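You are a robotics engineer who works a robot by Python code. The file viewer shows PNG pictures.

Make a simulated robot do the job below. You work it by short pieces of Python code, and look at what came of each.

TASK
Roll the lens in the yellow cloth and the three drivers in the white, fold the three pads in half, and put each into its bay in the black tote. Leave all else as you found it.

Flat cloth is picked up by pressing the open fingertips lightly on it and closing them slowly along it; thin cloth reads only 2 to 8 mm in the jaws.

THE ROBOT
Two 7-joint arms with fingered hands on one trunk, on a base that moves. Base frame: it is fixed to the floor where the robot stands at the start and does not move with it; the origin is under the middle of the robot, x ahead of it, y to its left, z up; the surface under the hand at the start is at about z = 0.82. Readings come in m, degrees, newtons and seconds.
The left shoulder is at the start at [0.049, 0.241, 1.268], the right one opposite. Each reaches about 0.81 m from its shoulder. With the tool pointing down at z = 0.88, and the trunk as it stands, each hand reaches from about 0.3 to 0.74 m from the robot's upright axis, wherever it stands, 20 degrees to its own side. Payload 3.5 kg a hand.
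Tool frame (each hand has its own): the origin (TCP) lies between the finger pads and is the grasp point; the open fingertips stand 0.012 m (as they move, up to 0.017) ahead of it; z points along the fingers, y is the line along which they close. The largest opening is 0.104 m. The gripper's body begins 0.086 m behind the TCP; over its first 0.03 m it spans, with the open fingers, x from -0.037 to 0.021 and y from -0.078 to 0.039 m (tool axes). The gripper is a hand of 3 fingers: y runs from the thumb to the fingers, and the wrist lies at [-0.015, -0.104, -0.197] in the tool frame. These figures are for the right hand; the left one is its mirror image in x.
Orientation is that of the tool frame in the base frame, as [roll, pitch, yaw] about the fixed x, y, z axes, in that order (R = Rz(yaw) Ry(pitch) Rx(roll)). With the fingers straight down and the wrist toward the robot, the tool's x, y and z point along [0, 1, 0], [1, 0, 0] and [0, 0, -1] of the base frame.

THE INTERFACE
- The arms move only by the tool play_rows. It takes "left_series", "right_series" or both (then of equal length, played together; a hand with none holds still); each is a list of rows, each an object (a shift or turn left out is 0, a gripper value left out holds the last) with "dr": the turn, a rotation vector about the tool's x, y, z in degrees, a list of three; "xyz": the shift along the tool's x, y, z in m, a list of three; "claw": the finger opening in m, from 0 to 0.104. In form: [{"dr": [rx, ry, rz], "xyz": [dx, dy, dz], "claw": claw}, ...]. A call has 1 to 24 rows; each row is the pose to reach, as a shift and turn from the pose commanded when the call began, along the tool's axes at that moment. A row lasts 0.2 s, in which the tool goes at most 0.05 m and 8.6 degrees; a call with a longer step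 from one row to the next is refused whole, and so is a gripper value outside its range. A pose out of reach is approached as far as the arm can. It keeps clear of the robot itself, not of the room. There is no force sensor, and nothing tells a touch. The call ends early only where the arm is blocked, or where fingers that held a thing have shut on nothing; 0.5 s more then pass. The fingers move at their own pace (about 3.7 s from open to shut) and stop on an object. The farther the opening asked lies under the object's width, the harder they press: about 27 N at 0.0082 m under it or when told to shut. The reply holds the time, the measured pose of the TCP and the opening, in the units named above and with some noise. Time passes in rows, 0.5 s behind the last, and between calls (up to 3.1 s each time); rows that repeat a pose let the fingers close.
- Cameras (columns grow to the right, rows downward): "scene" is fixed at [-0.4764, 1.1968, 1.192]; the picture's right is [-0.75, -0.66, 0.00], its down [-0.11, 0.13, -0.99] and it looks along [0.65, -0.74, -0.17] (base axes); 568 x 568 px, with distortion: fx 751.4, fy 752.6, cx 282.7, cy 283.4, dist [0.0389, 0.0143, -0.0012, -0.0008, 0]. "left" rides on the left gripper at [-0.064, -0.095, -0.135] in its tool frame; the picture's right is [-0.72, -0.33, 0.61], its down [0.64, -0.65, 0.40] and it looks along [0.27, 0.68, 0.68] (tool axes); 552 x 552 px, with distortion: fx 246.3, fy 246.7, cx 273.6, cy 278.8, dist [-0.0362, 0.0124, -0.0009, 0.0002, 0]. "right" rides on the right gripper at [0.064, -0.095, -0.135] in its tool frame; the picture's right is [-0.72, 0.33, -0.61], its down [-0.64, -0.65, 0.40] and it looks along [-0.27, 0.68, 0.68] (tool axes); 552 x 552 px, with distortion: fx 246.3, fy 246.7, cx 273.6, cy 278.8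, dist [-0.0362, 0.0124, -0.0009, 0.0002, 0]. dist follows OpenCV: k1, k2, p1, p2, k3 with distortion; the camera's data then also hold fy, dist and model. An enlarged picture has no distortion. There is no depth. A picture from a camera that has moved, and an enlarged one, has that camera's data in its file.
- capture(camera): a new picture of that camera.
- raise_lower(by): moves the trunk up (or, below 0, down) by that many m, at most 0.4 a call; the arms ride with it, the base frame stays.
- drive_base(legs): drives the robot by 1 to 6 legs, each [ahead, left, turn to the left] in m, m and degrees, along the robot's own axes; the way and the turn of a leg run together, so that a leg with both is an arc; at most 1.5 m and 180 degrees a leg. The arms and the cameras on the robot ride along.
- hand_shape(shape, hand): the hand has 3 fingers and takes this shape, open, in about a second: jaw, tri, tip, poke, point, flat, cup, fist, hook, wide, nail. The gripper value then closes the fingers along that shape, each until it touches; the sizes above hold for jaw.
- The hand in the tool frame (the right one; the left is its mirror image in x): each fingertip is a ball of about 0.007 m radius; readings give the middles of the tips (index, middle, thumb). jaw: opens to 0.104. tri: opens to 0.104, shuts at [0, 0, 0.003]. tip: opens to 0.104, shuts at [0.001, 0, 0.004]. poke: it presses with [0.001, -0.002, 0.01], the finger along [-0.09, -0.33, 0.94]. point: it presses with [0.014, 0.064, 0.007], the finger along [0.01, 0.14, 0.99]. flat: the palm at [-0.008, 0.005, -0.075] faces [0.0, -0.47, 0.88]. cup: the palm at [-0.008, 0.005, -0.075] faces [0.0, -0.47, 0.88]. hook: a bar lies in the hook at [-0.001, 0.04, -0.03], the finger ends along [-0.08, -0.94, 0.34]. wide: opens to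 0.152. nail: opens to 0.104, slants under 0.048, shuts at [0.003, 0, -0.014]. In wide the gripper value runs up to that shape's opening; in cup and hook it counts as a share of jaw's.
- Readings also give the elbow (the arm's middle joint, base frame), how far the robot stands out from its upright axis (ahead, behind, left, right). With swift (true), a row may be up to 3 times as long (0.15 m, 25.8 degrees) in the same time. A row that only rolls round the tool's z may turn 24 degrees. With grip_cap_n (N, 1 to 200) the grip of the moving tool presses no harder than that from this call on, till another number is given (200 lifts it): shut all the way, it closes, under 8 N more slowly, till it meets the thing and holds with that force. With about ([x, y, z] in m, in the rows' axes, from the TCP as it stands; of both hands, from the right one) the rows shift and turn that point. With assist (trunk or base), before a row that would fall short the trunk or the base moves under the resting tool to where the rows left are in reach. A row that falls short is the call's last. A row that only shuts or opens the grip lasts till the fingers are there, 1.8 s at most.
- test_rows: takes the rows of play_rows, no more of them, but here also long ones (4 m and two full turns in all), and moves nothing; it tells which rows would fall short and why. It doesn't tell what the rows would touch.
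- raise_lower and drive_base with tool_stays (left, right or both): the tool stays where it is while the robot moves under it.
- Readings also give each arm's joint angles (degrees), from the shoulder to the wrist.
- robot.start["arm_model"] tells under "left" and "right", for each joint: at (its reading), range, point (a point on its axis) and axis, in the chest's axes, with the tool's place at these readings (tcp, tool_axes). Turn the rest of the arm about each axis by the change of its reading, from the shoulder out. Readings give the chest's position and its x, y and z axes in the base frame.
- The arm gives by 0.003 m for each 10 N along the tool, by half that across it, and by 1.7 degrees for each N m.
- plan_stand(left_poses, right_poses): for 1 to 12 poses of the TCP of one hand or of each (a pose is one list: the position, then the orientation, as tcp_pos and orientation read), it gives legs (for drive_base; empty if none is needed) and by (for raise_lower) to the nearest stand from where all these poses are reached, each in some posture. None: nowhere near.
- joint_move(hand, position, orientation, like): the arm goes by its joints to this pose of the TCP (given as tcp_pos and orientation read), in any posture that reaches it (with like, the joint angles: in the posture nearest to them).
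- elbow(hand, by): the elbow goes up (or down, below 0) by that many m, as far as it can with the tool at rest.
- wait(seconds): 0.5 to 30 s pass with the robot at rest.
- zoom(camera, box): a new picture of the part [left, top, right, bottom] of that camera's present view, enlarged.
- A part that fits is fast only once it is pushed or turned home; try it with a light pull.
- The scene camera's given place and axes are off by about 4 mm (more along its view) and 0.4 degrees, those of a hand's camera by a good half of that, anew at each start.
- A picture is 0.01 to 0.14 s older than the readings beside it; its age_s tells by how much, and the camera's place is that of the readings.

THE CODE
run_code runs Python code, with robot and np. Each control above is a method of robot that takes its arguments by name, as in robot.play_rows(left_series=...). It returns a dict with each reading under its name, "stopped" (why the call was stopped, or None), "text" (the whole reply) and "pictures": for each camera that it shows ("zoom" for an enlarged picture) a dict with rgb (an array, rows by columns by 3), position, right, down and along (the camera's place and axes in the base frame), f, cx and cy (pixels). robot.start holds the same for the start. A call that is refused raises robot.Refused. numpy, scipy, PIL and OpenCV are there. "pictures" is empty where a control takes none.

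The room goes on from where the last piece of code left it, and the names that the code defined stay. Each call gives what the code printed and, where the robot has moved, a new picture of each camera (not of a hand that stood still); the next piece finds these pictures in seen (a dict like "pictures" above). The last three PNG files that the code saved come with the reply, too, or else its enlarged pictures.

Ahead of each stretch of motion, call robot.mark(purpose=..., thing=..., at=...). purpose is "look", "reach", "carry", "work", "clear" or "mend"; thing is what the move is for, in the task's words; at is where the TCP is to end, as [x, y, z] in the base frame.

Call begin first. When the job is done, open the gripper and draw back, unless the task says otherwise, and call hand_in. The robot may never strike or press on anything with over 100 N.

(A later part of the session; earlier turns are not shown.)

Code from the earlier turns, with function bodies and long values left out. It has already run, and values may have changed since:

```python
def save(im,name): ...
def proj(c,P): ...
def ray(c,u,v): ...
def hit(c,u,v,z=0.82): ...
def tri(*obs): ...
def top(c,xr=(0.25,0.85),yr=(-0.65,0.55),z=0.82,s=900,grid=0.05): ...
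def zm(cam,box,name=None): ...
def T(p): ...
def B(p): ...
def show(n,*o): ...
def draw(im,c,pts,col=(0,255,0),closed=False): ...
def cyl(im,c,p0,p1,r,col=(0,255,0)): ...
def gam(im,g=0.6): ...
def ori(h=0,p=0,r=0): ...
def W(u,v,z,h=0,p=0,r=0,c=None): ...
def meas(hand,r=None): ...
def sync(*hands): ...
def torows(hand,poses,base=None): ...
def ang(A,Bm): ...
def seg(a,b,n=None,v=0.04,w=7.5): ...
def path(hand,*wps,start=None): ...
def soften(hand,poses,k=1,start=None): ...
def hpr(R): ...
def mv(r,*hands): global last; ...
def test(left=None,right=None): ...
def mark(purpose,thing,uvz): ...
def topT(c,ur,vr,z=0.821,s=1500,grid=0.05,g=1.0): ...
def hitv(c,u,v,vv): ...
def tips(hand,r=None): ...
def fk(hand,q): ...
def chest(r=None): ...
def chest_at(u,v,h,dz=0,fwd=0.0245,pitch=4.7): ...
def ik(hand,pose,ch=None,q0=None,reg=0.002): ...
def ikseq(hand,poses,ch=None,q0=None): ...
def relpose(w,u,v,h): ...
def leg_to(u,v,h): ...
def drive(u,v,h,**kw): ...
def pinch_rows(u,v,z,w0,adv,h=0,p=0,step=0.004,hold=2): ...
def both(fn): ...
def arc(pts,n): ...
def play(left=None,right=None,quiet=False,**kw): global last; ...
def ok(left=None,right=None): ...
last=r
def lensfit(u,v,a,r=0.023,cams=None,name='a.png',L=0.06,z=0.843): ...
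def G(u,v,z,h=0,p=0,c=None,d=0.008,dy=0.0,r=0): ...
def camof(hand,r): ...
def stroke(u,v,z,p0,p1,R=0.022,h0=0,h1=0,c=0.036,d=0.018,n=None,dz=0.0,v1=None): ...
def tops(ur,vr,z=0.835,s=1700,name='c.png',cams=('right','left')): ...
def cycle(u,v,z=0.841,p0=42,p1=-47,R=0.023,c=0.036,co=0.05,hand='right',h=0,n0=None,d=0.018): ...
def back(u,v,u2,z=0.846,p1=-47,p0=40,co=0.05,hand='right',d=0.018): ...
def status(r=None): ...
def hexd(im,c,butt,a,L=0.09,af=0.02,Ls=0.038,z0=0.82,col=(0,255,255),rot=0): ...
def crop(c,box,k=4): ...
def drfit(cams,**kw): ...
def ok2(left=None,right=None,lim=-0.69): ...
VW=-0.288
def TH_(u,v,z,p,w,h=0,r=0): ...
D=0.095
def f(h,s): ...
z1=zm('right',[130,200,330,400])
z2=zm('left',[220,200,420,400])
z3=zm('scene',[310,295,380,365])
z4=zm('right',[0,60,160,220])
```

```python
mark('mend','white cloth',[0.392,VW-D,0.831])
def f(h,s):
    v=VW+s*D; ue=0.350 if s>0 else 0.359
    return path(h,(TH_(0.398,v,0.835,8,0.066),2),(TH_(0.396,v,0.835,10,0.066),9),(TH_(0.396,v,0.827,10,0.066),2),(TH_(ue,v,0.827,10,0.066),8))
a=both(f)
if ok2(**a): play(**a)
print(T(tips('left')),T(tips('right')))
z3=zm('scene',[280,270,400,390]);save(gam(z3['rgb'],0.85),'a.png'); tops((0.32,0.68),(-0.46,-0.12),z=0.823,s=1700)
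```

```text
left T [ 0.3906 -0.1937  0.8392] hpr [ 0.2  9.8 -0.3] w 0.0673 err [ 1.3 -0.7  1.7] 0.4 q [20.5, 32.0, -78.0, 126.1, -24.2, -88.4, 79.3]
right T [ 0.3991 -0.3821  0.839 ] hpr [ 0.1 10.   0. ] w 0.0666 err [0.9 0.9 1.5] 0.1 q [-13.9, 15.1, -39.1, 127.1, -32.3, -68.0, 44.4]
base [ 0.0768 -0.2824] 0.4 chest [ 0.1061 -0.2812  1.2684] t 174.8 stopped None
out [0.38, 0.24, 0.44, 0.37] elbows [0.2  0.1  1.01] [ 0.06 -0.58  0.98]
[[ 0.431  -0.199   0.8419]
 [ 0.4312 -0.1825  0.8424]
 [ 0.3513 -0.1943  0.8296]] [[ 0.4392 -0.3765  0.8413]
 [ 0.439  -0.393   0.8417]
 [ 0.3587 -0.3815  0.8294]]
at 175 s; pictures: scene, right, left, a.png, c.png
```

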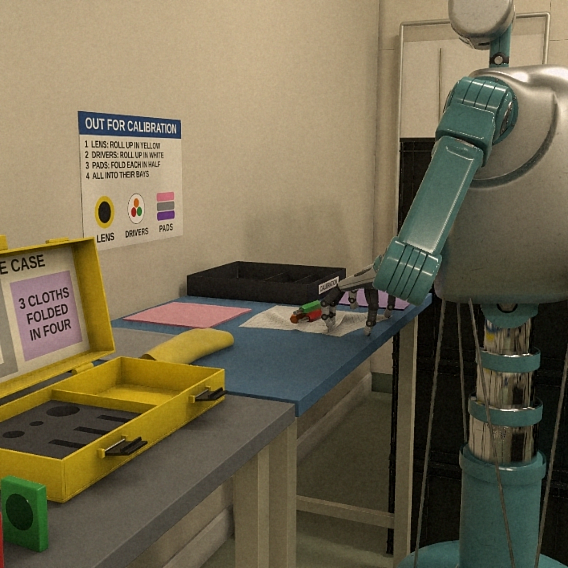

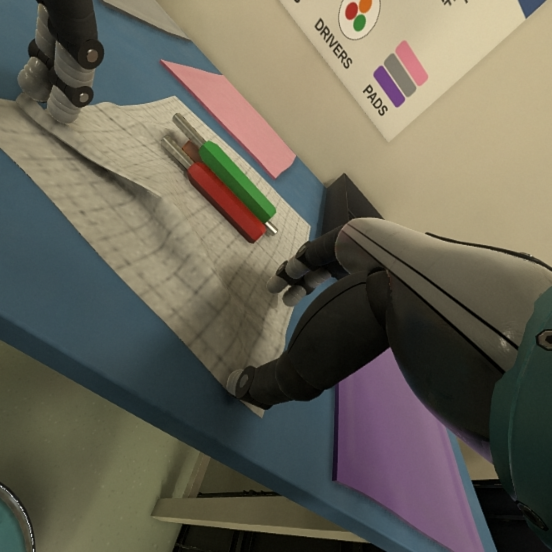

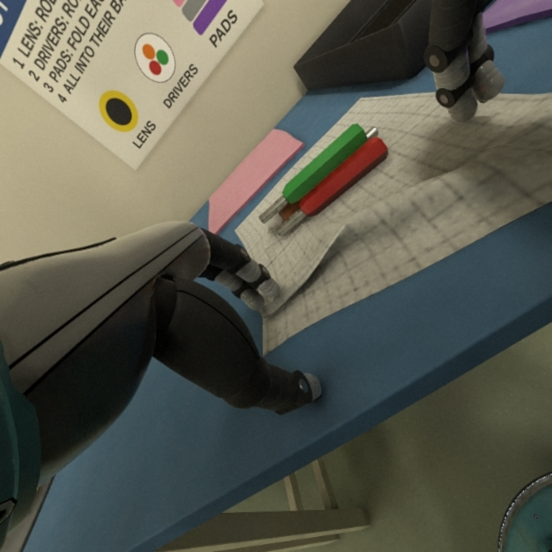

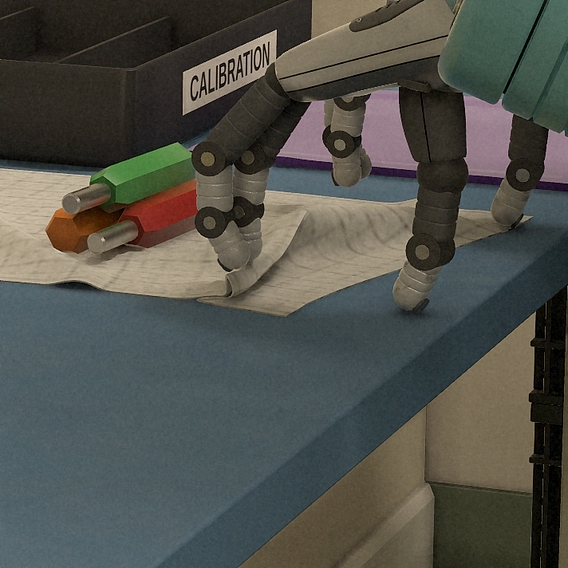

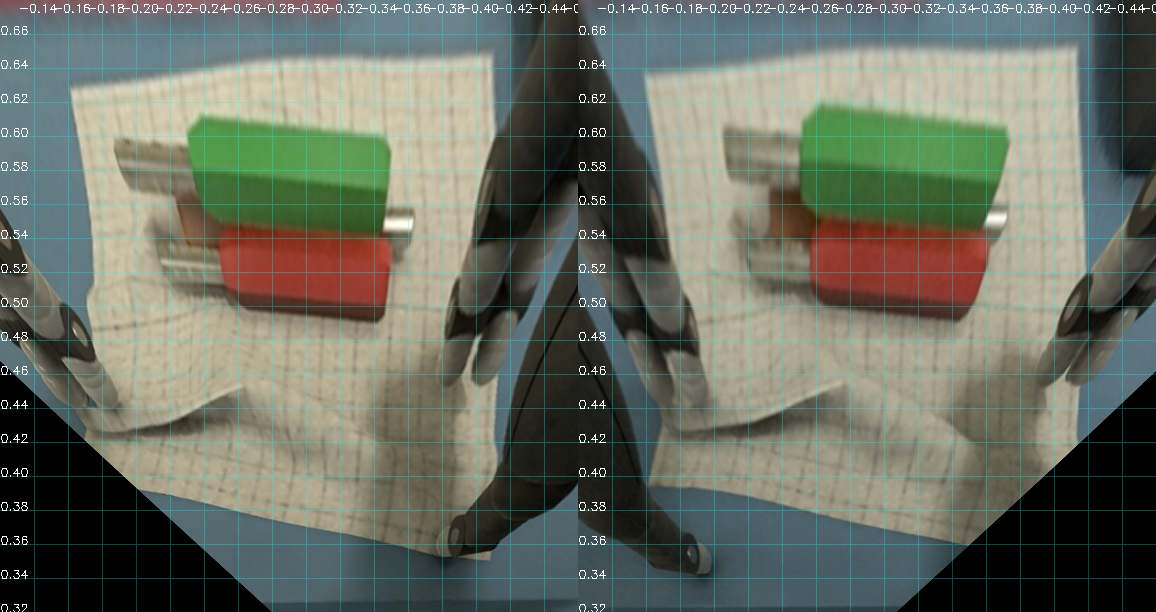

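```python
mark('mend','white cloth',[0.395,VW+D,0.84])
v=VW+D
pl=path('left',(TH_(0.365,v,0.840,15,0.066),1),(TH_(0.405,v,0.838,16,0.066),3),(TH_(0.408,v,0.827,16,0.066),2),(TH_(0.355,v,0.827,12,0.066),10))
if ok2(left=pl): play(left=pl)
print(T(tips('left')),T(tips('right')))
z3=zm('scene',[280,270,400,390]);save(gam(z3['rgb'],0.85),'a.png'); tops((0.32,0.68),(-0.46,-0.12),z=0.823,s=1700)
```

```text
left T [ 0.3952 -0.1936  0.841 ] hpr [ 0.1 12.  -0.2] w 0.0678 err [ 1.3 -0.6  2.2] 0.2 q [19.5, 31.9, -77.7, 125.5, -27.1, -87.4, 79.1]
right T [ 0.398  -0.3821  0.839 ] hpr [0.1 9.8 0.1] w 0.0678 err [-0.3  0.9  1.5] 0.2 q [-14.0, 15.1, -39.1, 127.1, -32.2, -68.1, 44.4]
base [ 0.0768 -0.2824] 0.4 chest [ 0.106  -0.2811  1.2687] t 178.5 stopped None
out [0.38, 0.24, 0.44, 0.37] elbows [0.2  0.1  1.01] [ 0.06 -0.58  0.98]
[[ 0.4355 -0.199   0.8453]
 [ 0.4357 -0.1825  0.8458]
 [ 0.3545 -0.1939  0.8298]] [[ 0.4381 -0.3764  0.8412]
 [ 0.4379 -0.3929  0.8415]
 [ 0.3575 -0.3814  0.8296]]
at 178 s; pictures: scene, left, a.png, c.png
```

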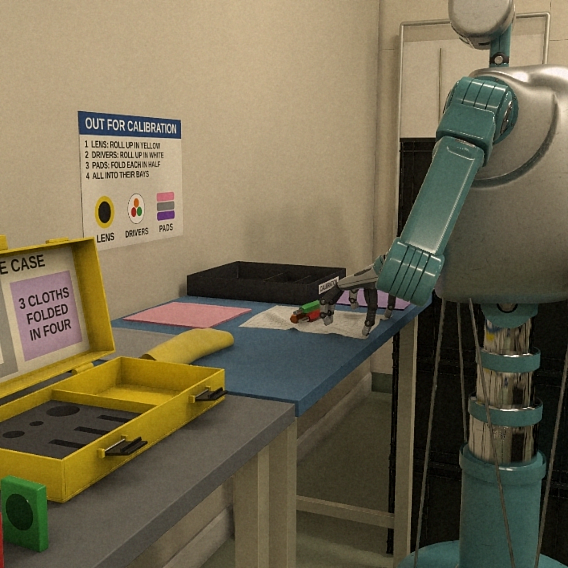

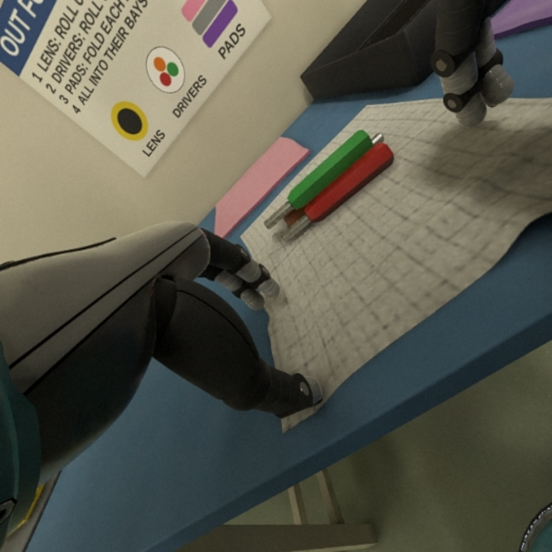

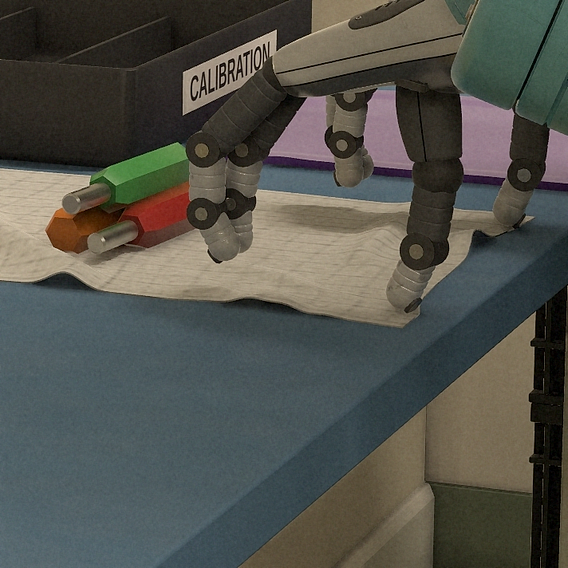

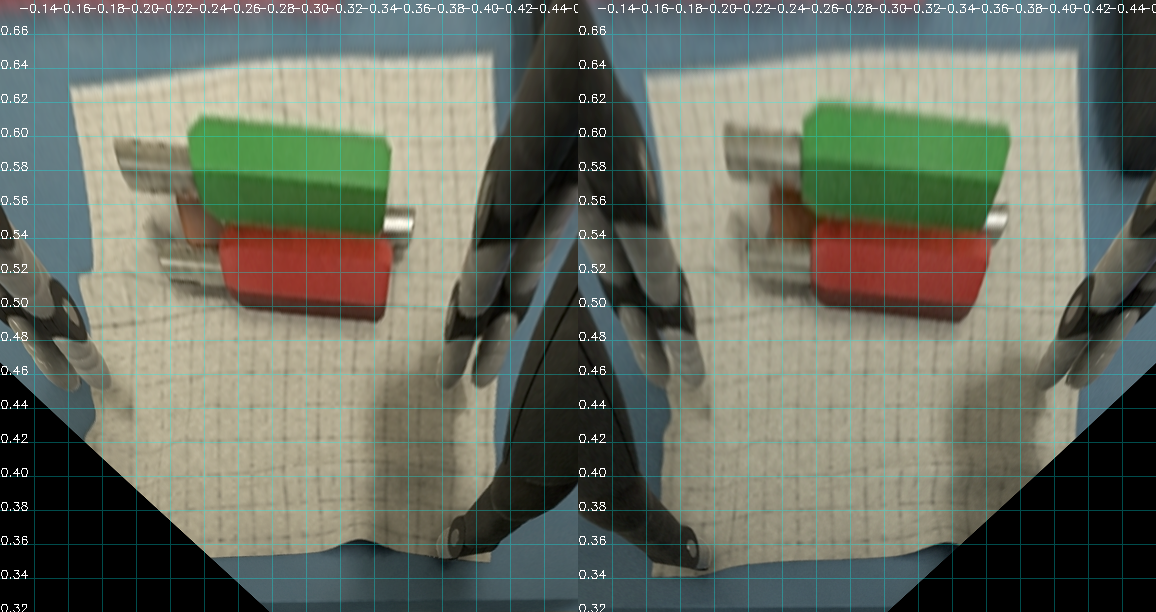

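```python
mark('work','white cloth',[0.41,VW-D,0.831])
def f(h,s):
    v=VW+s*D; u0=0.355 if s>0 else 0.3585
    a=path(h,(TH_(u0,v,0.8268,1,0.066),2))
    return a+[TH_(u0+0.02*t,v,0.8268,1,0.066-0.02*t) for t in np.arange(1,7)/6]
play(**both(f))
print(T(tips('left')),T(tips('right')))
z3=zm('scene',[280,270,400,390]);save(gam(z3['rgb'],0.85),'a.png')
```

```text
STOPPED stopped in row 8 (right hand): the held thing left the tool; the commanded pose is now the measured one []
left T [ 0.4075 -0.1932  0.8329] hpr [ 0.2  1.1 -0.1] w 0.0496 err [ 2.  -0.2  2.1] 0.2 q [24.1, 30.5, -72.1, 123.2, -9.0, -88.6, 74.3]
right T [ 0.4102 -0.3828  0.8325] hpr [0.  1.1 0. ] w 0.0514 err [1.3 0.2 1.7] 0.1 q [-7.1, 12.8, -36.4, 124.8, -20.7, -77.7, 38.7]
base [ 0.0767 -0.2824] 0.4 chest [ 0.1059 -0.2812  1.2684] t 181.1 stopped stopped in row 8 (right hand): the held thing left the tool; the commanded pose is now the measured one
out [0.4, 0.24, 0.44, 0.36] elbows [0.22 0.09 1.01] [ 0.09 -0.57  0.97]
[[ 0.4376 -0.1994  0.8297]
 [ 0.4381 -0.182   0.8296]
 [ 0.3713 -0.1933  0.8293]] [[ 0.4405 -0.3766  0.8294]
 [ 0.4413 -0.394   0.8285]
 [ 0.3717 -0.3827  0.829 ]]
at 181 s; pictures: scene, right, left, a.png
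```

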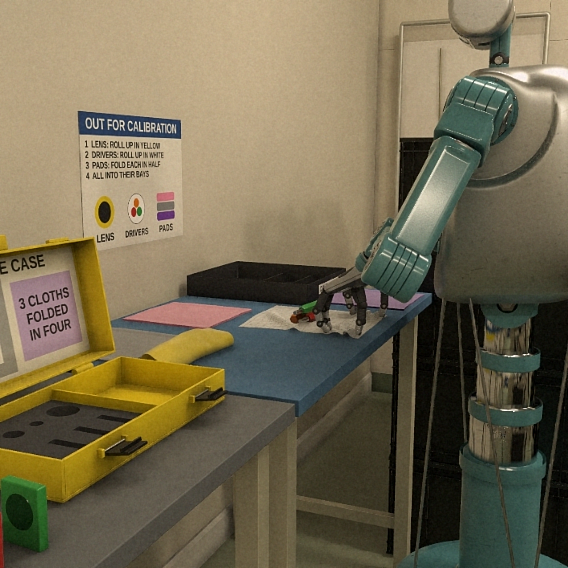

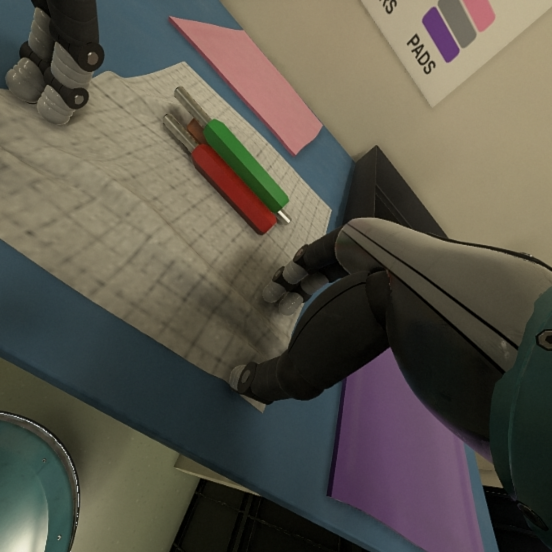

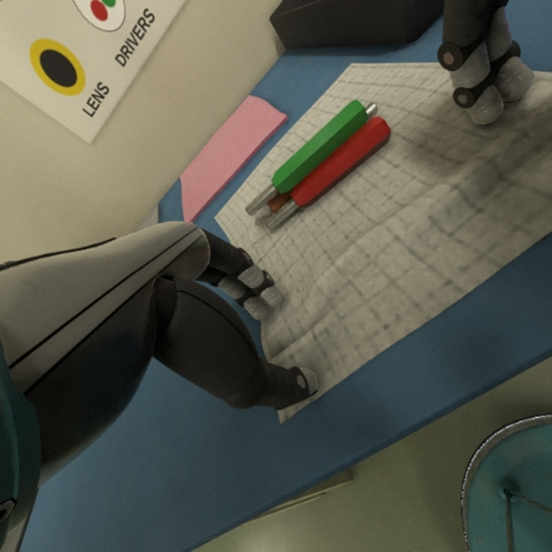

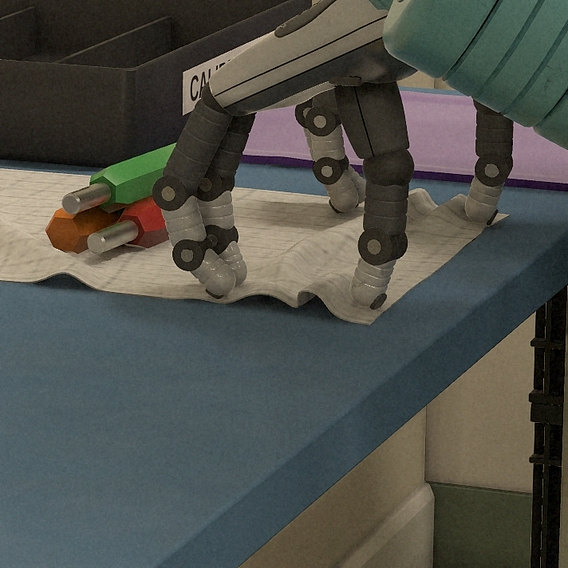

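```python
mark('work','white cloth',[0.421,VW-D,0.831])
def f(h,s):
    v=VW+s*D
    return [TH_(0.373+0.029*t,v,0.8268,1,0.05-0.026*t) for t in np.arange(1,9)/8]
play(**both(f))
print(T(tips('left')),T(tips('right')))
z3=zm('scene',[295,280,395,380]);save(gam(z3['rgb'],0.85),'a.png')
```

```text
left T [ 0.4204 -0.1939  0.8332] hpr [ 0.1  1.  -0.2] w 0.0244 err [-1.1 -0.9  2.6] 0.2 q [25.3, 30.0, -70.8, 121.5, -7.1, -87.4, 73.3]
right T [ 0.4214 -0.3833  0.8312] hpr [0.  1.3 0.1] w 0.0204 err [-0.1 -0.3  0.6] 0.3 q [-5.5, 12.4, -35.7, 123.1, -19.5, -77.3, 38.2]
base [ 0.0767 -0.2824] 0.4 chest [ 0.1055 -0.2813  1.2685] t 183.3 stopped None
out [0.4, 0.24, 0.43, 0.36] elbows [0.23 0.09 1.01] [ 0.1  -0.57  0.97]
[[ 0.4398 -0.1994  0.8299]
 [ 0.4388 -0.1826  0.8299]
 [ 0.3987 -0.1944  0.8296]] [[ 0.435  -0.3785  0.8291]
 [ 0.4396 -0.3937  0.829 ]
 [ 0.4092 -0.3829  0.8288]]
at 184 s; pictures: scene, right, left, a.png
```

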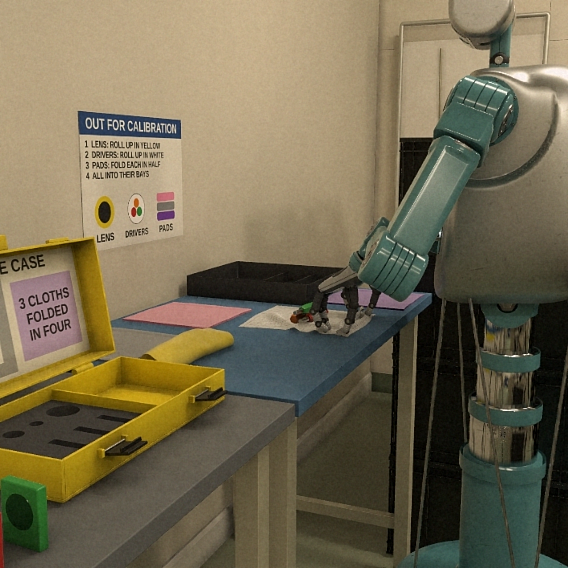

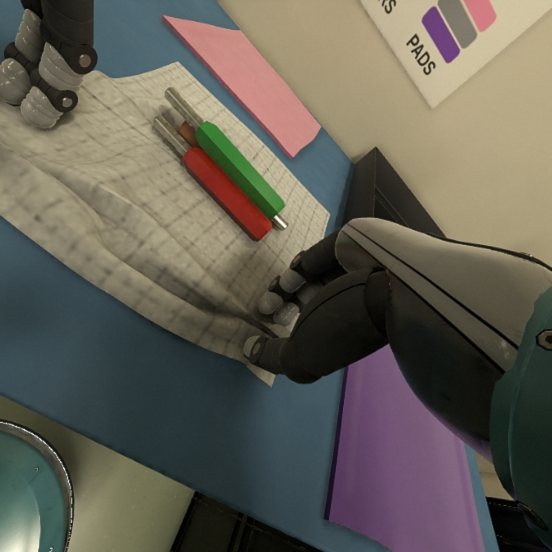

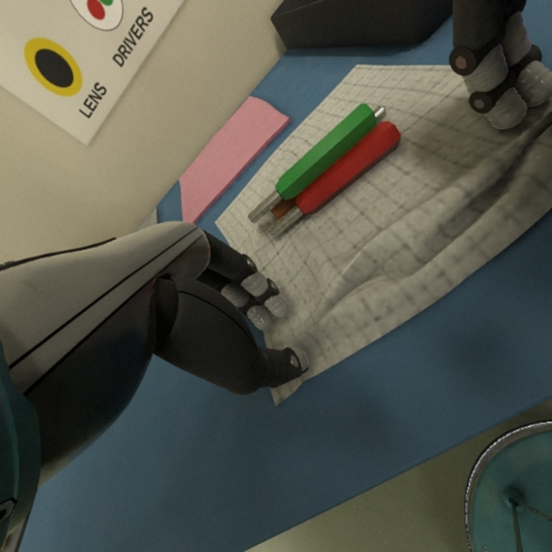

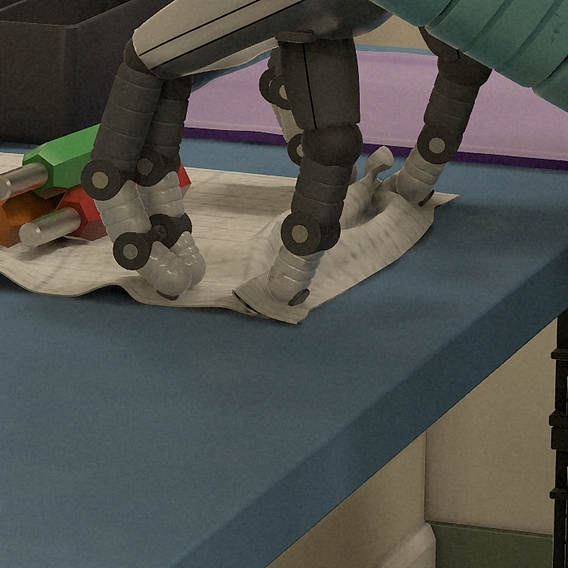

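```python
z1=zm('right',[190,250,330,390]);z2=zm('left',[220,260,360,400]);z3=zm('scene',[315,305,365,355]); z4=zm('right',[0,70,140,210])
save(np.vstack([np.hstack([gam(z1['rgb'],0.9),gam(z2['rgb'],0.9)]),np.hstack([gam(z3['rgb'],0.8)[:552,:552],gam(z4['rgb'],0.9)])]),'a.png')
```

```text
at 184 s; pictures: a.png
```

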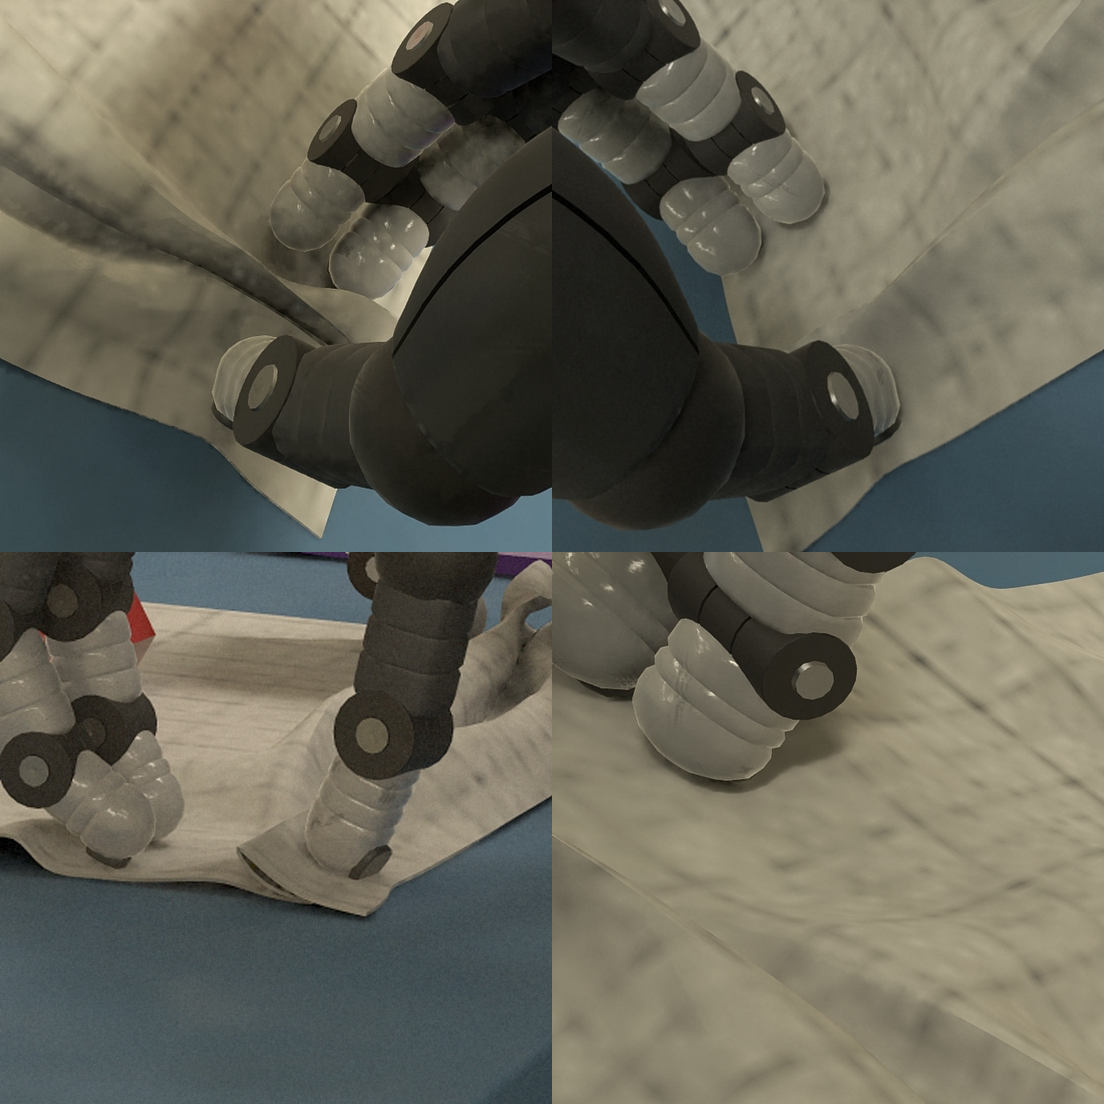

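```python
mark('work','white cloth',[0.418,VW-D,0.832])
def f(h,s):
    v=VW+s*D; u0,u1=(0.4205,0.407) if s>0 else (0.4215,0.419)
    a=[W(u0+(u1-u0)*t,v,0.8312+0.001*t,p=0.5,c=0.024*(1-t)) for t in np.arange(1,7)/6]
    return a+[a[-1]]*2
play(**both(f))
print(T(tips('left')),T(tips('right')))
z1=zm('right',[190,250,330,390]);z2=zm('left',[220,260,360,400]);z3=zm('scene',[310,290,380,360]); z4=zm('right',[0,70,140,210])
save(np.vstack([np.hstack([gam(z1['rgb'],0.9),gam(z2['rgb'],0.9)]),np.hstack([gam(z3['rgb'],0.8)[:552,:552],gam(z4['rgb'],0.9)])]),'a.png')
```

```text
left T [ 0.4068 -0.1932  0.8325] hpr [0.1 0.7 0.1] w 0.0055 err [-0.2 -0.2  0.3] 0.2 q [23.8, 30.3, -71.6, 123.2, -8.7, -88.8, 73.7]
right T [ 0.4195 -0.3833  0.8317] hpr [-0.   0.8 -0.1] w 0.0084 err [ 0.5 -0.3 -0.5] 0.3 q [-5.5, 12.3, -35.8, 123.5, -19.5, -78.0, 37.9]
base [ 0.0768 -0.2824] 0.4 chest [ 0.1061 -0.2812  1.2685] t 185.7 stopped None
out [0.39, 0.24, 0.44, 0.36] elbows [0.22 0.09 1.01] [ 0.1  -0.57  0.97]
[[ 0.4149 -0.2002  0.8293]
 [ 0.4147 -0.182   0.8306]
 [ 0.4032 -0.1941  0.8312]] [[ 0.4293 -0.3779  0.8291]
 [ 0.428  -0.3943  0.8302]
 [ 0.4175 -0.382   0.832 ]]
at 186 s; pictures: scene, right, left, a.png
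```

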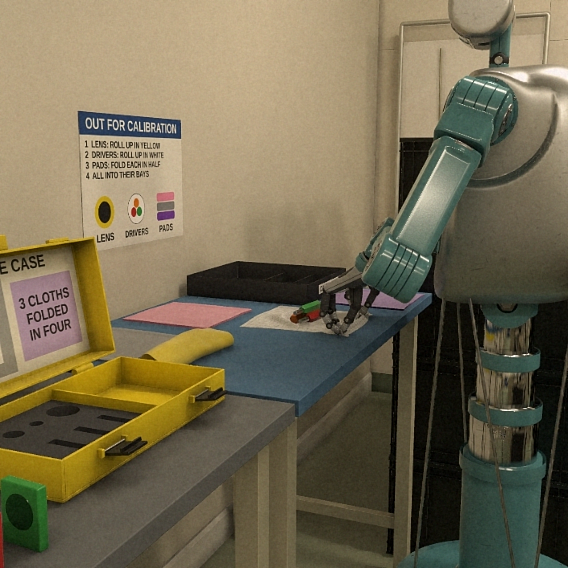

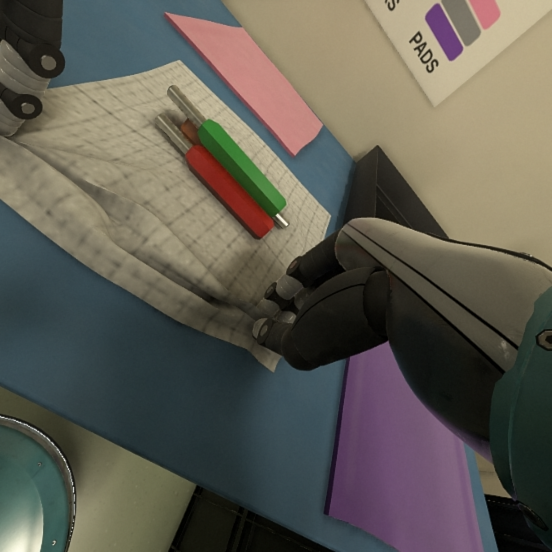

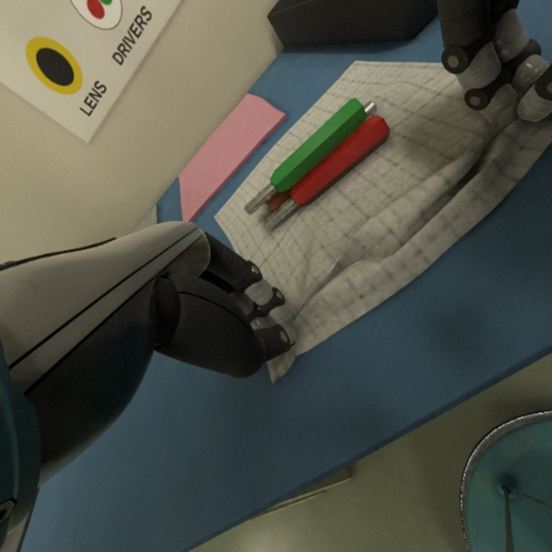

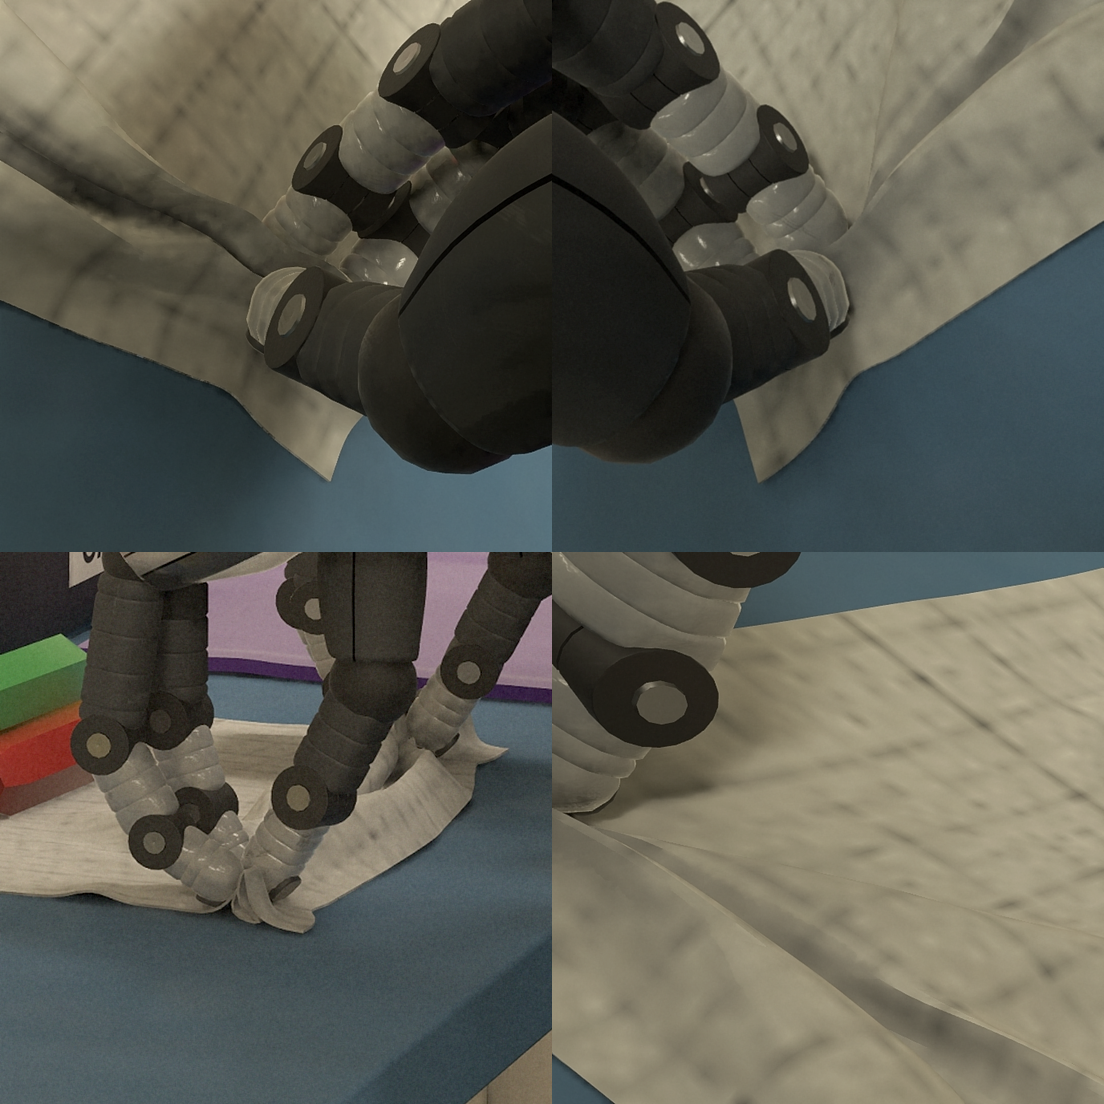

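```python
mark('work','white cloth',[0.512,VW-D,0.89])
def f(h,s):
    u0=0.407 if s>0 else 0.419
    A=arc([(u0,0.8322,0.5,0),(u0+0.013,0.863,-4,0.001),(0.452 if s>0 else 0.457,0.887,-12,0.002),(0.49,0.895,-19,0.003),(0.512,0.891,-23,0.003)],11)
    return [W(u,VW+s*(D+dv),z,p=p) for u,z,p,dv in A]
a=both(f)
if ok2(**a): play(**a)
print(T(tips('left')),T(tips('right')))
z3=zm('scene',[250,250,370,370]);save(gam(z3['rgb'],0.85),'a.png')
```

```text
left T [ 0.5116 -0.1898  0.8909] hpr [ -0.1 -22.8  -0.3] w 0.0055 err [-0.4  0.2 -0.1] 0.4 q [44.4, 19.4, -53.1, 99.0, 32.2, -98.3, 53.2]
right T [ 0.512  -0.3856  0.8912] hpr [  0.1 -23.2   0. ] w 0.0077 err [0.  0.4 0.2] 0.2 q [32.7, 11.7, -35.0, 101.0, 18.1, -105.5, 38.2]
base [ 0.0768 -0.2824] 0.4 chest [ 0.1059 -0.2811  1.268 ] t 188.3 stopped None
out [0.51, 0.24, 0.39, 0.35] elbows [0.32 0.04 1.05] [ 0.29 -0.56  1.01]
[[ 0.5183 -0.1945  0.885 ]
 [ 0.5158 -0.1784  0.8859]
 [ 0.5076 -0.1899  0.8916]] [[ 0.5196 -0.3801  0.8847]
 [ 0.5175 -0.3968  0.8848]
 [ 0.5103 -0.3843  0.8923]]
at 188 s; pictures: scene, right, left, a.png
```

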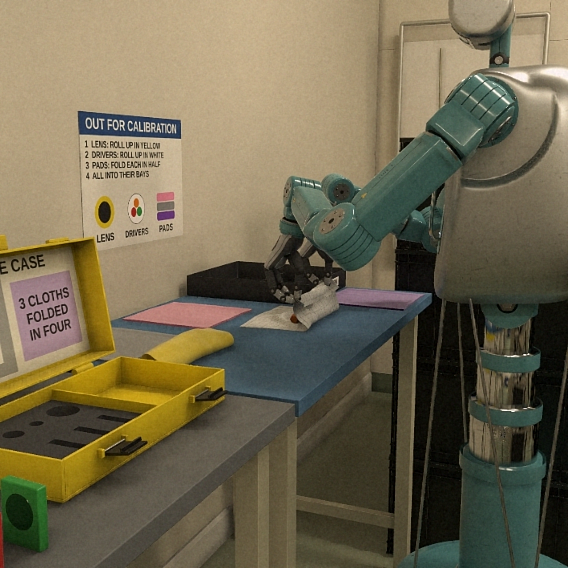

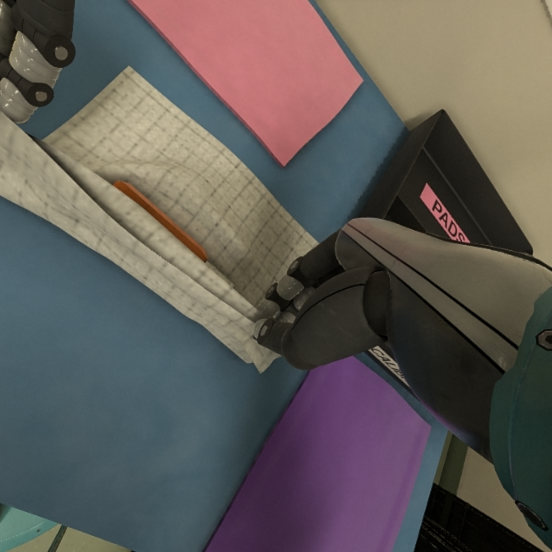

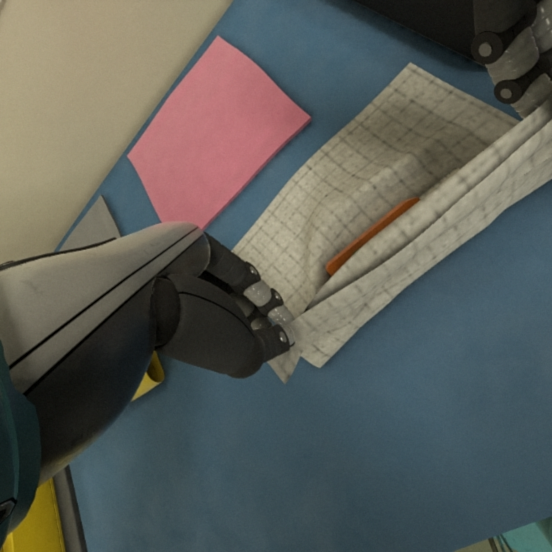

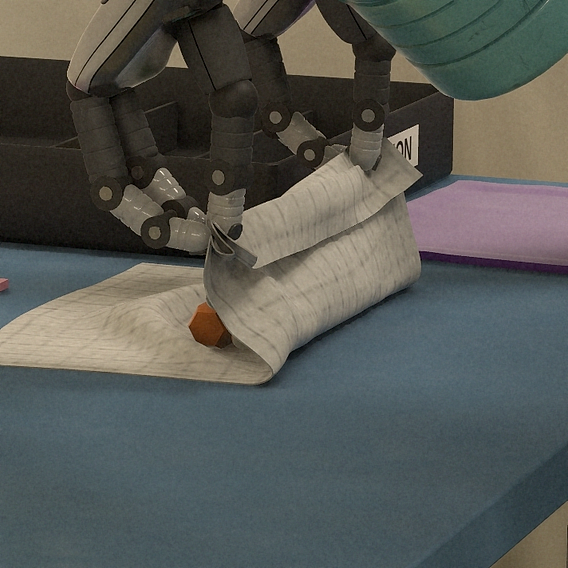

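```python
z1=zm('right',[60,100,300,340]);z2=zm('left',[250,100,490,340]);z3=zm('scene',[265,290,335,360])
DR=dict(orange=((0.531,-0.233),182))
ims=drfit((z1,z2,z3),z0=0.822); save(np.hstack(ims),'a.png'); tops((0.44,0.70),(-0.46,-0.12),z=0.825,s=1700)
```

```text
at 188 s; pictures: a.png, c.png
```

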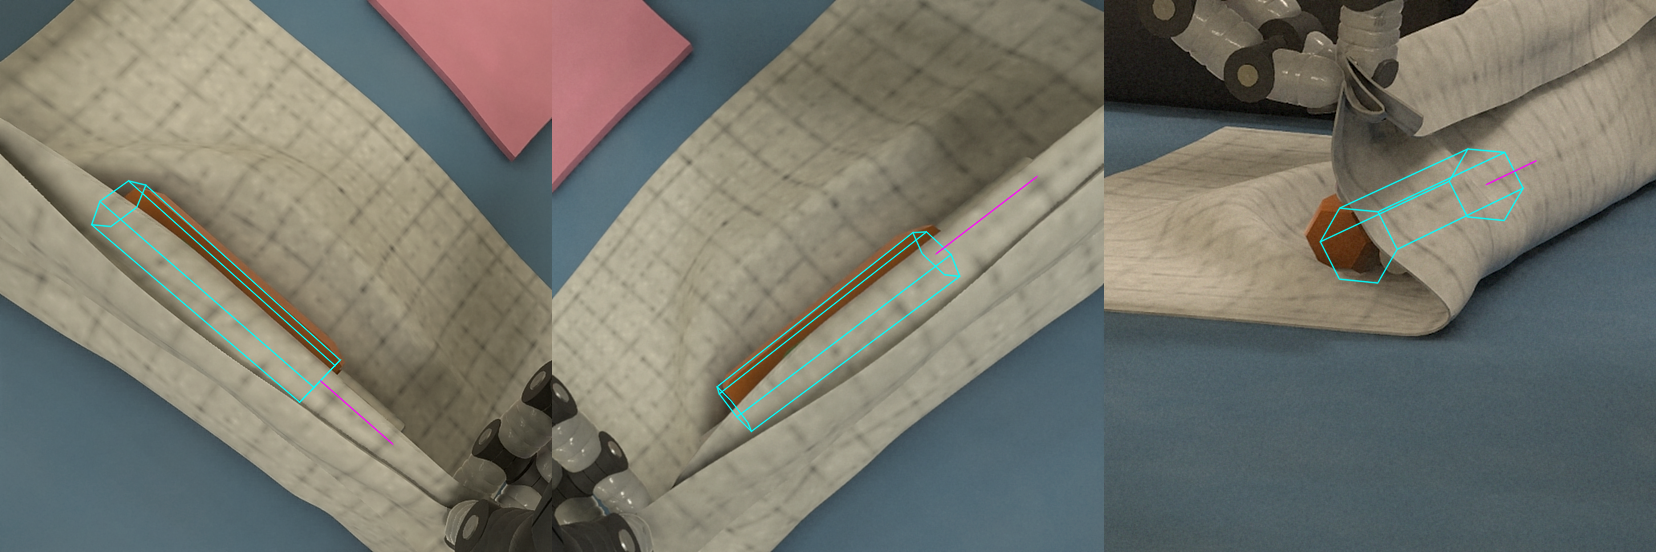

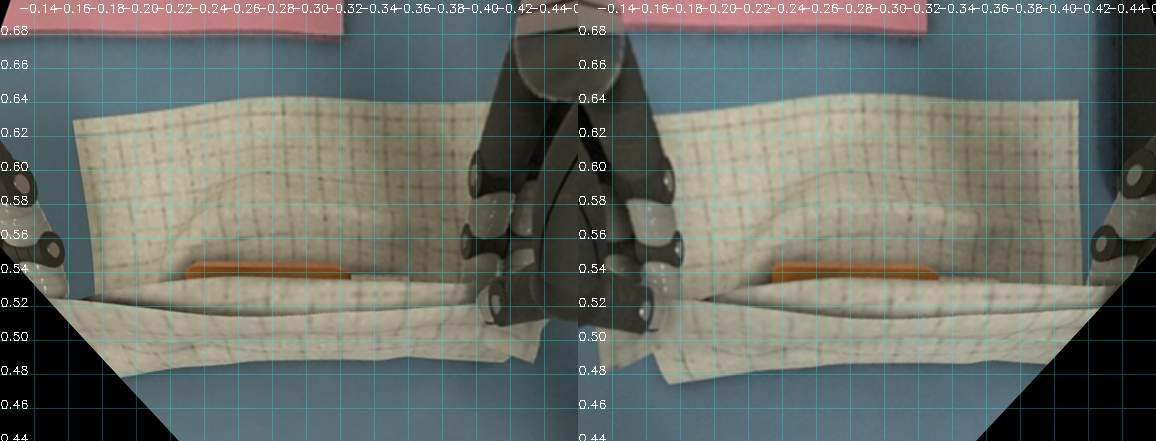

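```python
mark('work','white cloth',[0.552,VW-D,0.848])
A=arc([(0.512,0.891,-23,0.003),(0.535,0.879,-27,0.003),(0.549,0.861,-31,0.002),(0.551,0.847,-33,0.001)],6)
a=both(lambda h,s:[W(u,VW+s*(D+dv),z,p=p) for u,z,p,dv in A])
if ok2(**a): play(**a)
z3=zm('scene',[250,260,350,360]);save(gam(z3['rgb'],0.85),'a.png')
```

```text
left T [ 0.5508 -0.192   0.8466] hpr [ -0.1 -32.9   0. ] w 0.0055 err [-0.2 -0.  -0.4] 0.1 q [50.4, 10.7, -52.8, 70.3, 37.8, -91.3, 41.7]
right T [ 0.5505 -0.3844  0.8469] hpr [ -0.  -33.1   0. ] w 0.0077 err [-0.5 -0.4 -0.1] 0.1 q [45.4, 11.0, -43.7, 73.4, 31.7, -95.1, 37.3]
base [ 0.0768 -0.2824] 0.4 chest [ 0.106  -0.2811  1.2687] t 190.1 stopped None
out [0.56, 0.24, 0.35, 0.35] elbows [ 0.35 -0.    1.07] [ 0.34 -0.56  1.05]
at 190 s; pictures: scene, right, left, a.png
```

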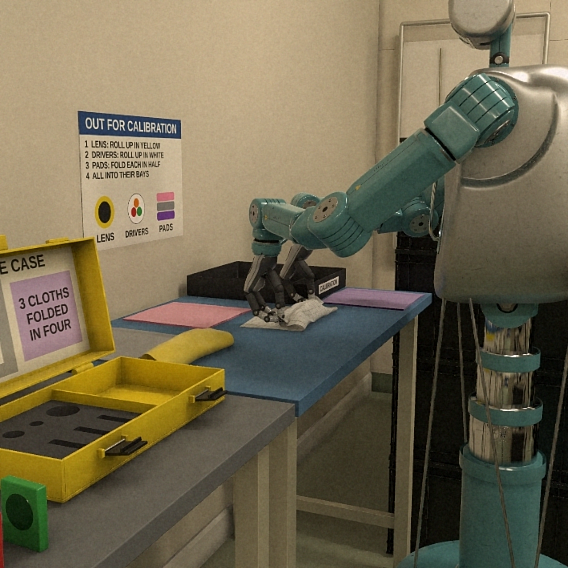

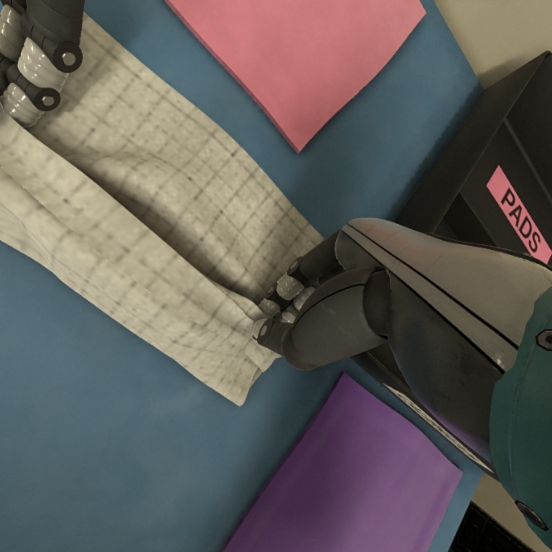

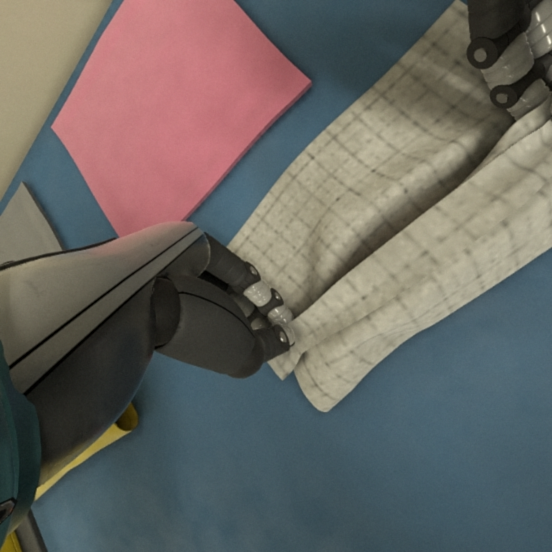

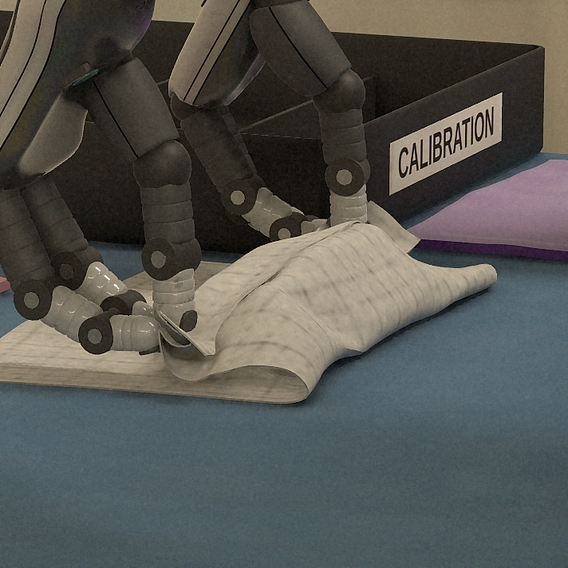

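```python
mark('clear','white cloth',[0.556,VW-D,0.895])
def f(h,s):
    v=VW+s*(D+0.001)
    return path(h,(W(0.558,v,0.849,p=-33,c=0.026),4),(W(0.562,v,0.897,p=-22,c=0.034),3))
a=both(f)
a['right']+=path('right',(W(0.47,-0.455,0.93,p=0,c=0.05),7),start=a['right'][-1])
a['left']+=path('left',(W(0.55,VW+0.085,0.90,p=-15,c=0.05),1),(W(0.505,VW,0.90,p=12,c=0.056),6),start=a['left'][-1])
if ok2(**a) and play(**a):
    mark('reach','drivers in white cloth',[0.505,VW,0.90])
    mv(robot.drive_base(legs=[[0.015,0.0,-14]],tool_stays='both'))
z3=zm('scene',[250,260,350,360]);save(gam(z3['rgb'],0.85),'a.png'); tops((0.44,0.70),(-0.46,-0.12),z=0.835,s=1700)
```

```text
elbow would be at -0.6928206099737036
at 190 s; pictures: scene, a.png, c.png
```

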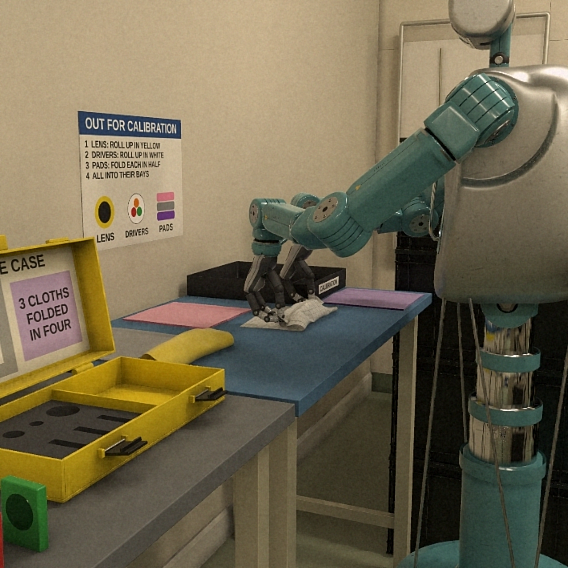

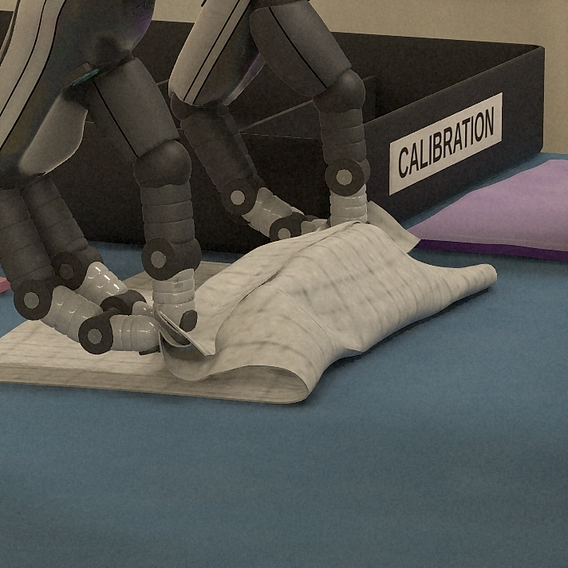

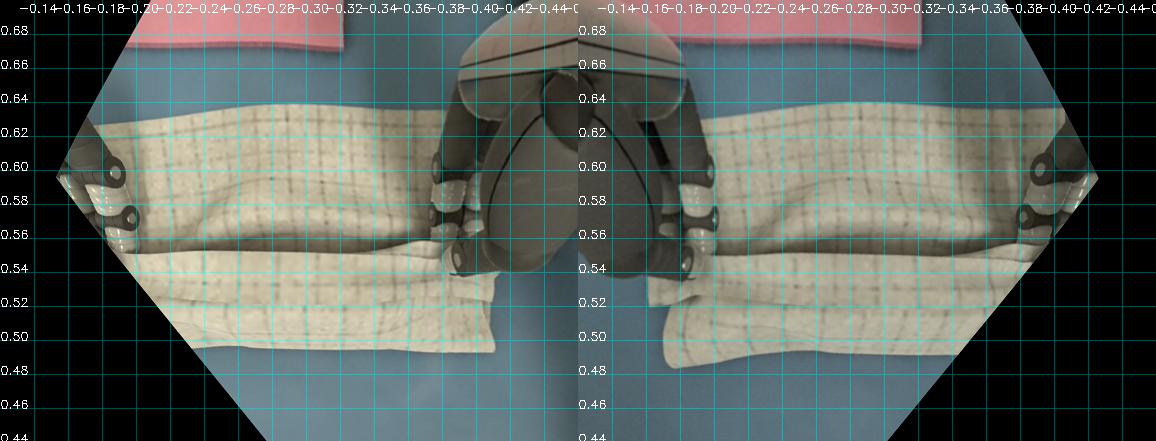

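```python
a=both(f)
a['right']+=path('right',(W(0.50,-0.45,0.915,p=0,c=0.05),7),start=a['right'][-1])
a['left']+=path('left',(W(0.55,VW+0.085,0.90,p=-15,c=0.05),1),(W(0.505,VW,0.90,p=12,c=0.056),6),start=a['left'][-1])
if ok2(**a) and play(**a):
    mark('reach','drivers in white cloth',[0.505,VW,0.90])
    if T(last['right_elbow'])[1]<-0.63: mv(robot.elbow(hand='right',by=-0.08),'right')
    mv(robot.drive_base(legs=[[0.015,0.0,-14]],tool_stays='both'))
z3=zm('scene',[250,260,350,360]);save(gam(z3['rgb'],0.85),'a.png'); tops((0.44,0.70),(-0.46,-0.12),z=0.835,s=1700)
```

```text
left T [ 0.5043 -0.2882  0.9   ] hpr [ 0.1 12.2  0. ] w 0.0535 err [-0.7 -0.2  0. ] 0.2 q [38.3, 11.4, -73.2, 108.5, -11.6, -92.7, 72.2]
right T [ 0.4994 -0.4499  0.9152] hpr [-0.  -0.1  0.1] w 0.0484 err [-0.6  0.1  0.2] 0.1 q [23.9, 35.5, -41.5, 126.5, 12.0, -89.3, 51.8]
base [ 0.0768 -0.2824] 0.4 chest [ 0.1062 -0.2811  1.2683] t 193.5 stopped None
out [0.49, 0.24, 0.33, 0.47] elbows [ 0.3  -0.01  1.02] [ 0.23 -0.68  1.03]
left T [ 0.5042 -0.2877  0.9   ] hpr [ 0.1 12.1  0. ] w 0.0535 err [-0.8  0.3  0. ] 0.1 q [38.3, 11.5, -73.2, 108.4, -11.5, -92.6, 72.2]
right T [ 0.4993 -0.4497  0.9149] hpr [ 0.  -0.2  0.2] w 0.0484 err [0. 0. 0.] 0.0 q [7.0, 5.4, -14.5, 126.4, -4.1, -91.6, 15.5]
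base [ 0.0767 -0.2824] 0.4 chest [ 0.1058 -0.2808  1.2688] t 194.8 stopped None
out [0.49, 0.24, 0.34, 0.32] elbows [ 0.3  -0.01  1.02] [ 0.17 -0.54  0.97]
left T [ 0.5034 -0.2835  0.9   ] hpr [ 0.6 12.1 -0.1] w 0.0535 err [0. 0. 0.] 0.0 q [32.1, 23.9, -69.8, 121.9, -15.2, -101.9, 79.2]
right T [ 0.5009 -0.4455  0.9149] hpr [ 0.2  0.1 -0.2] w 0.0484 err [0. 0. 0.] 0.0 q [14.1, -1.2, -26.8, 116.8, -5.8, -89.5, 12.7]
base [ 0.0916 -0.2833] -13.0 chest [ 0.1193 -0.2893  1.2682] t 197.4 stopped None
out [0.5, 0.24, 0.4, 0.3] elbows [0.35 0.   1.02] [ 0.16 -0.53  0.97]
at 197 s; pictures: scene, right, left, a.png, c.png
```

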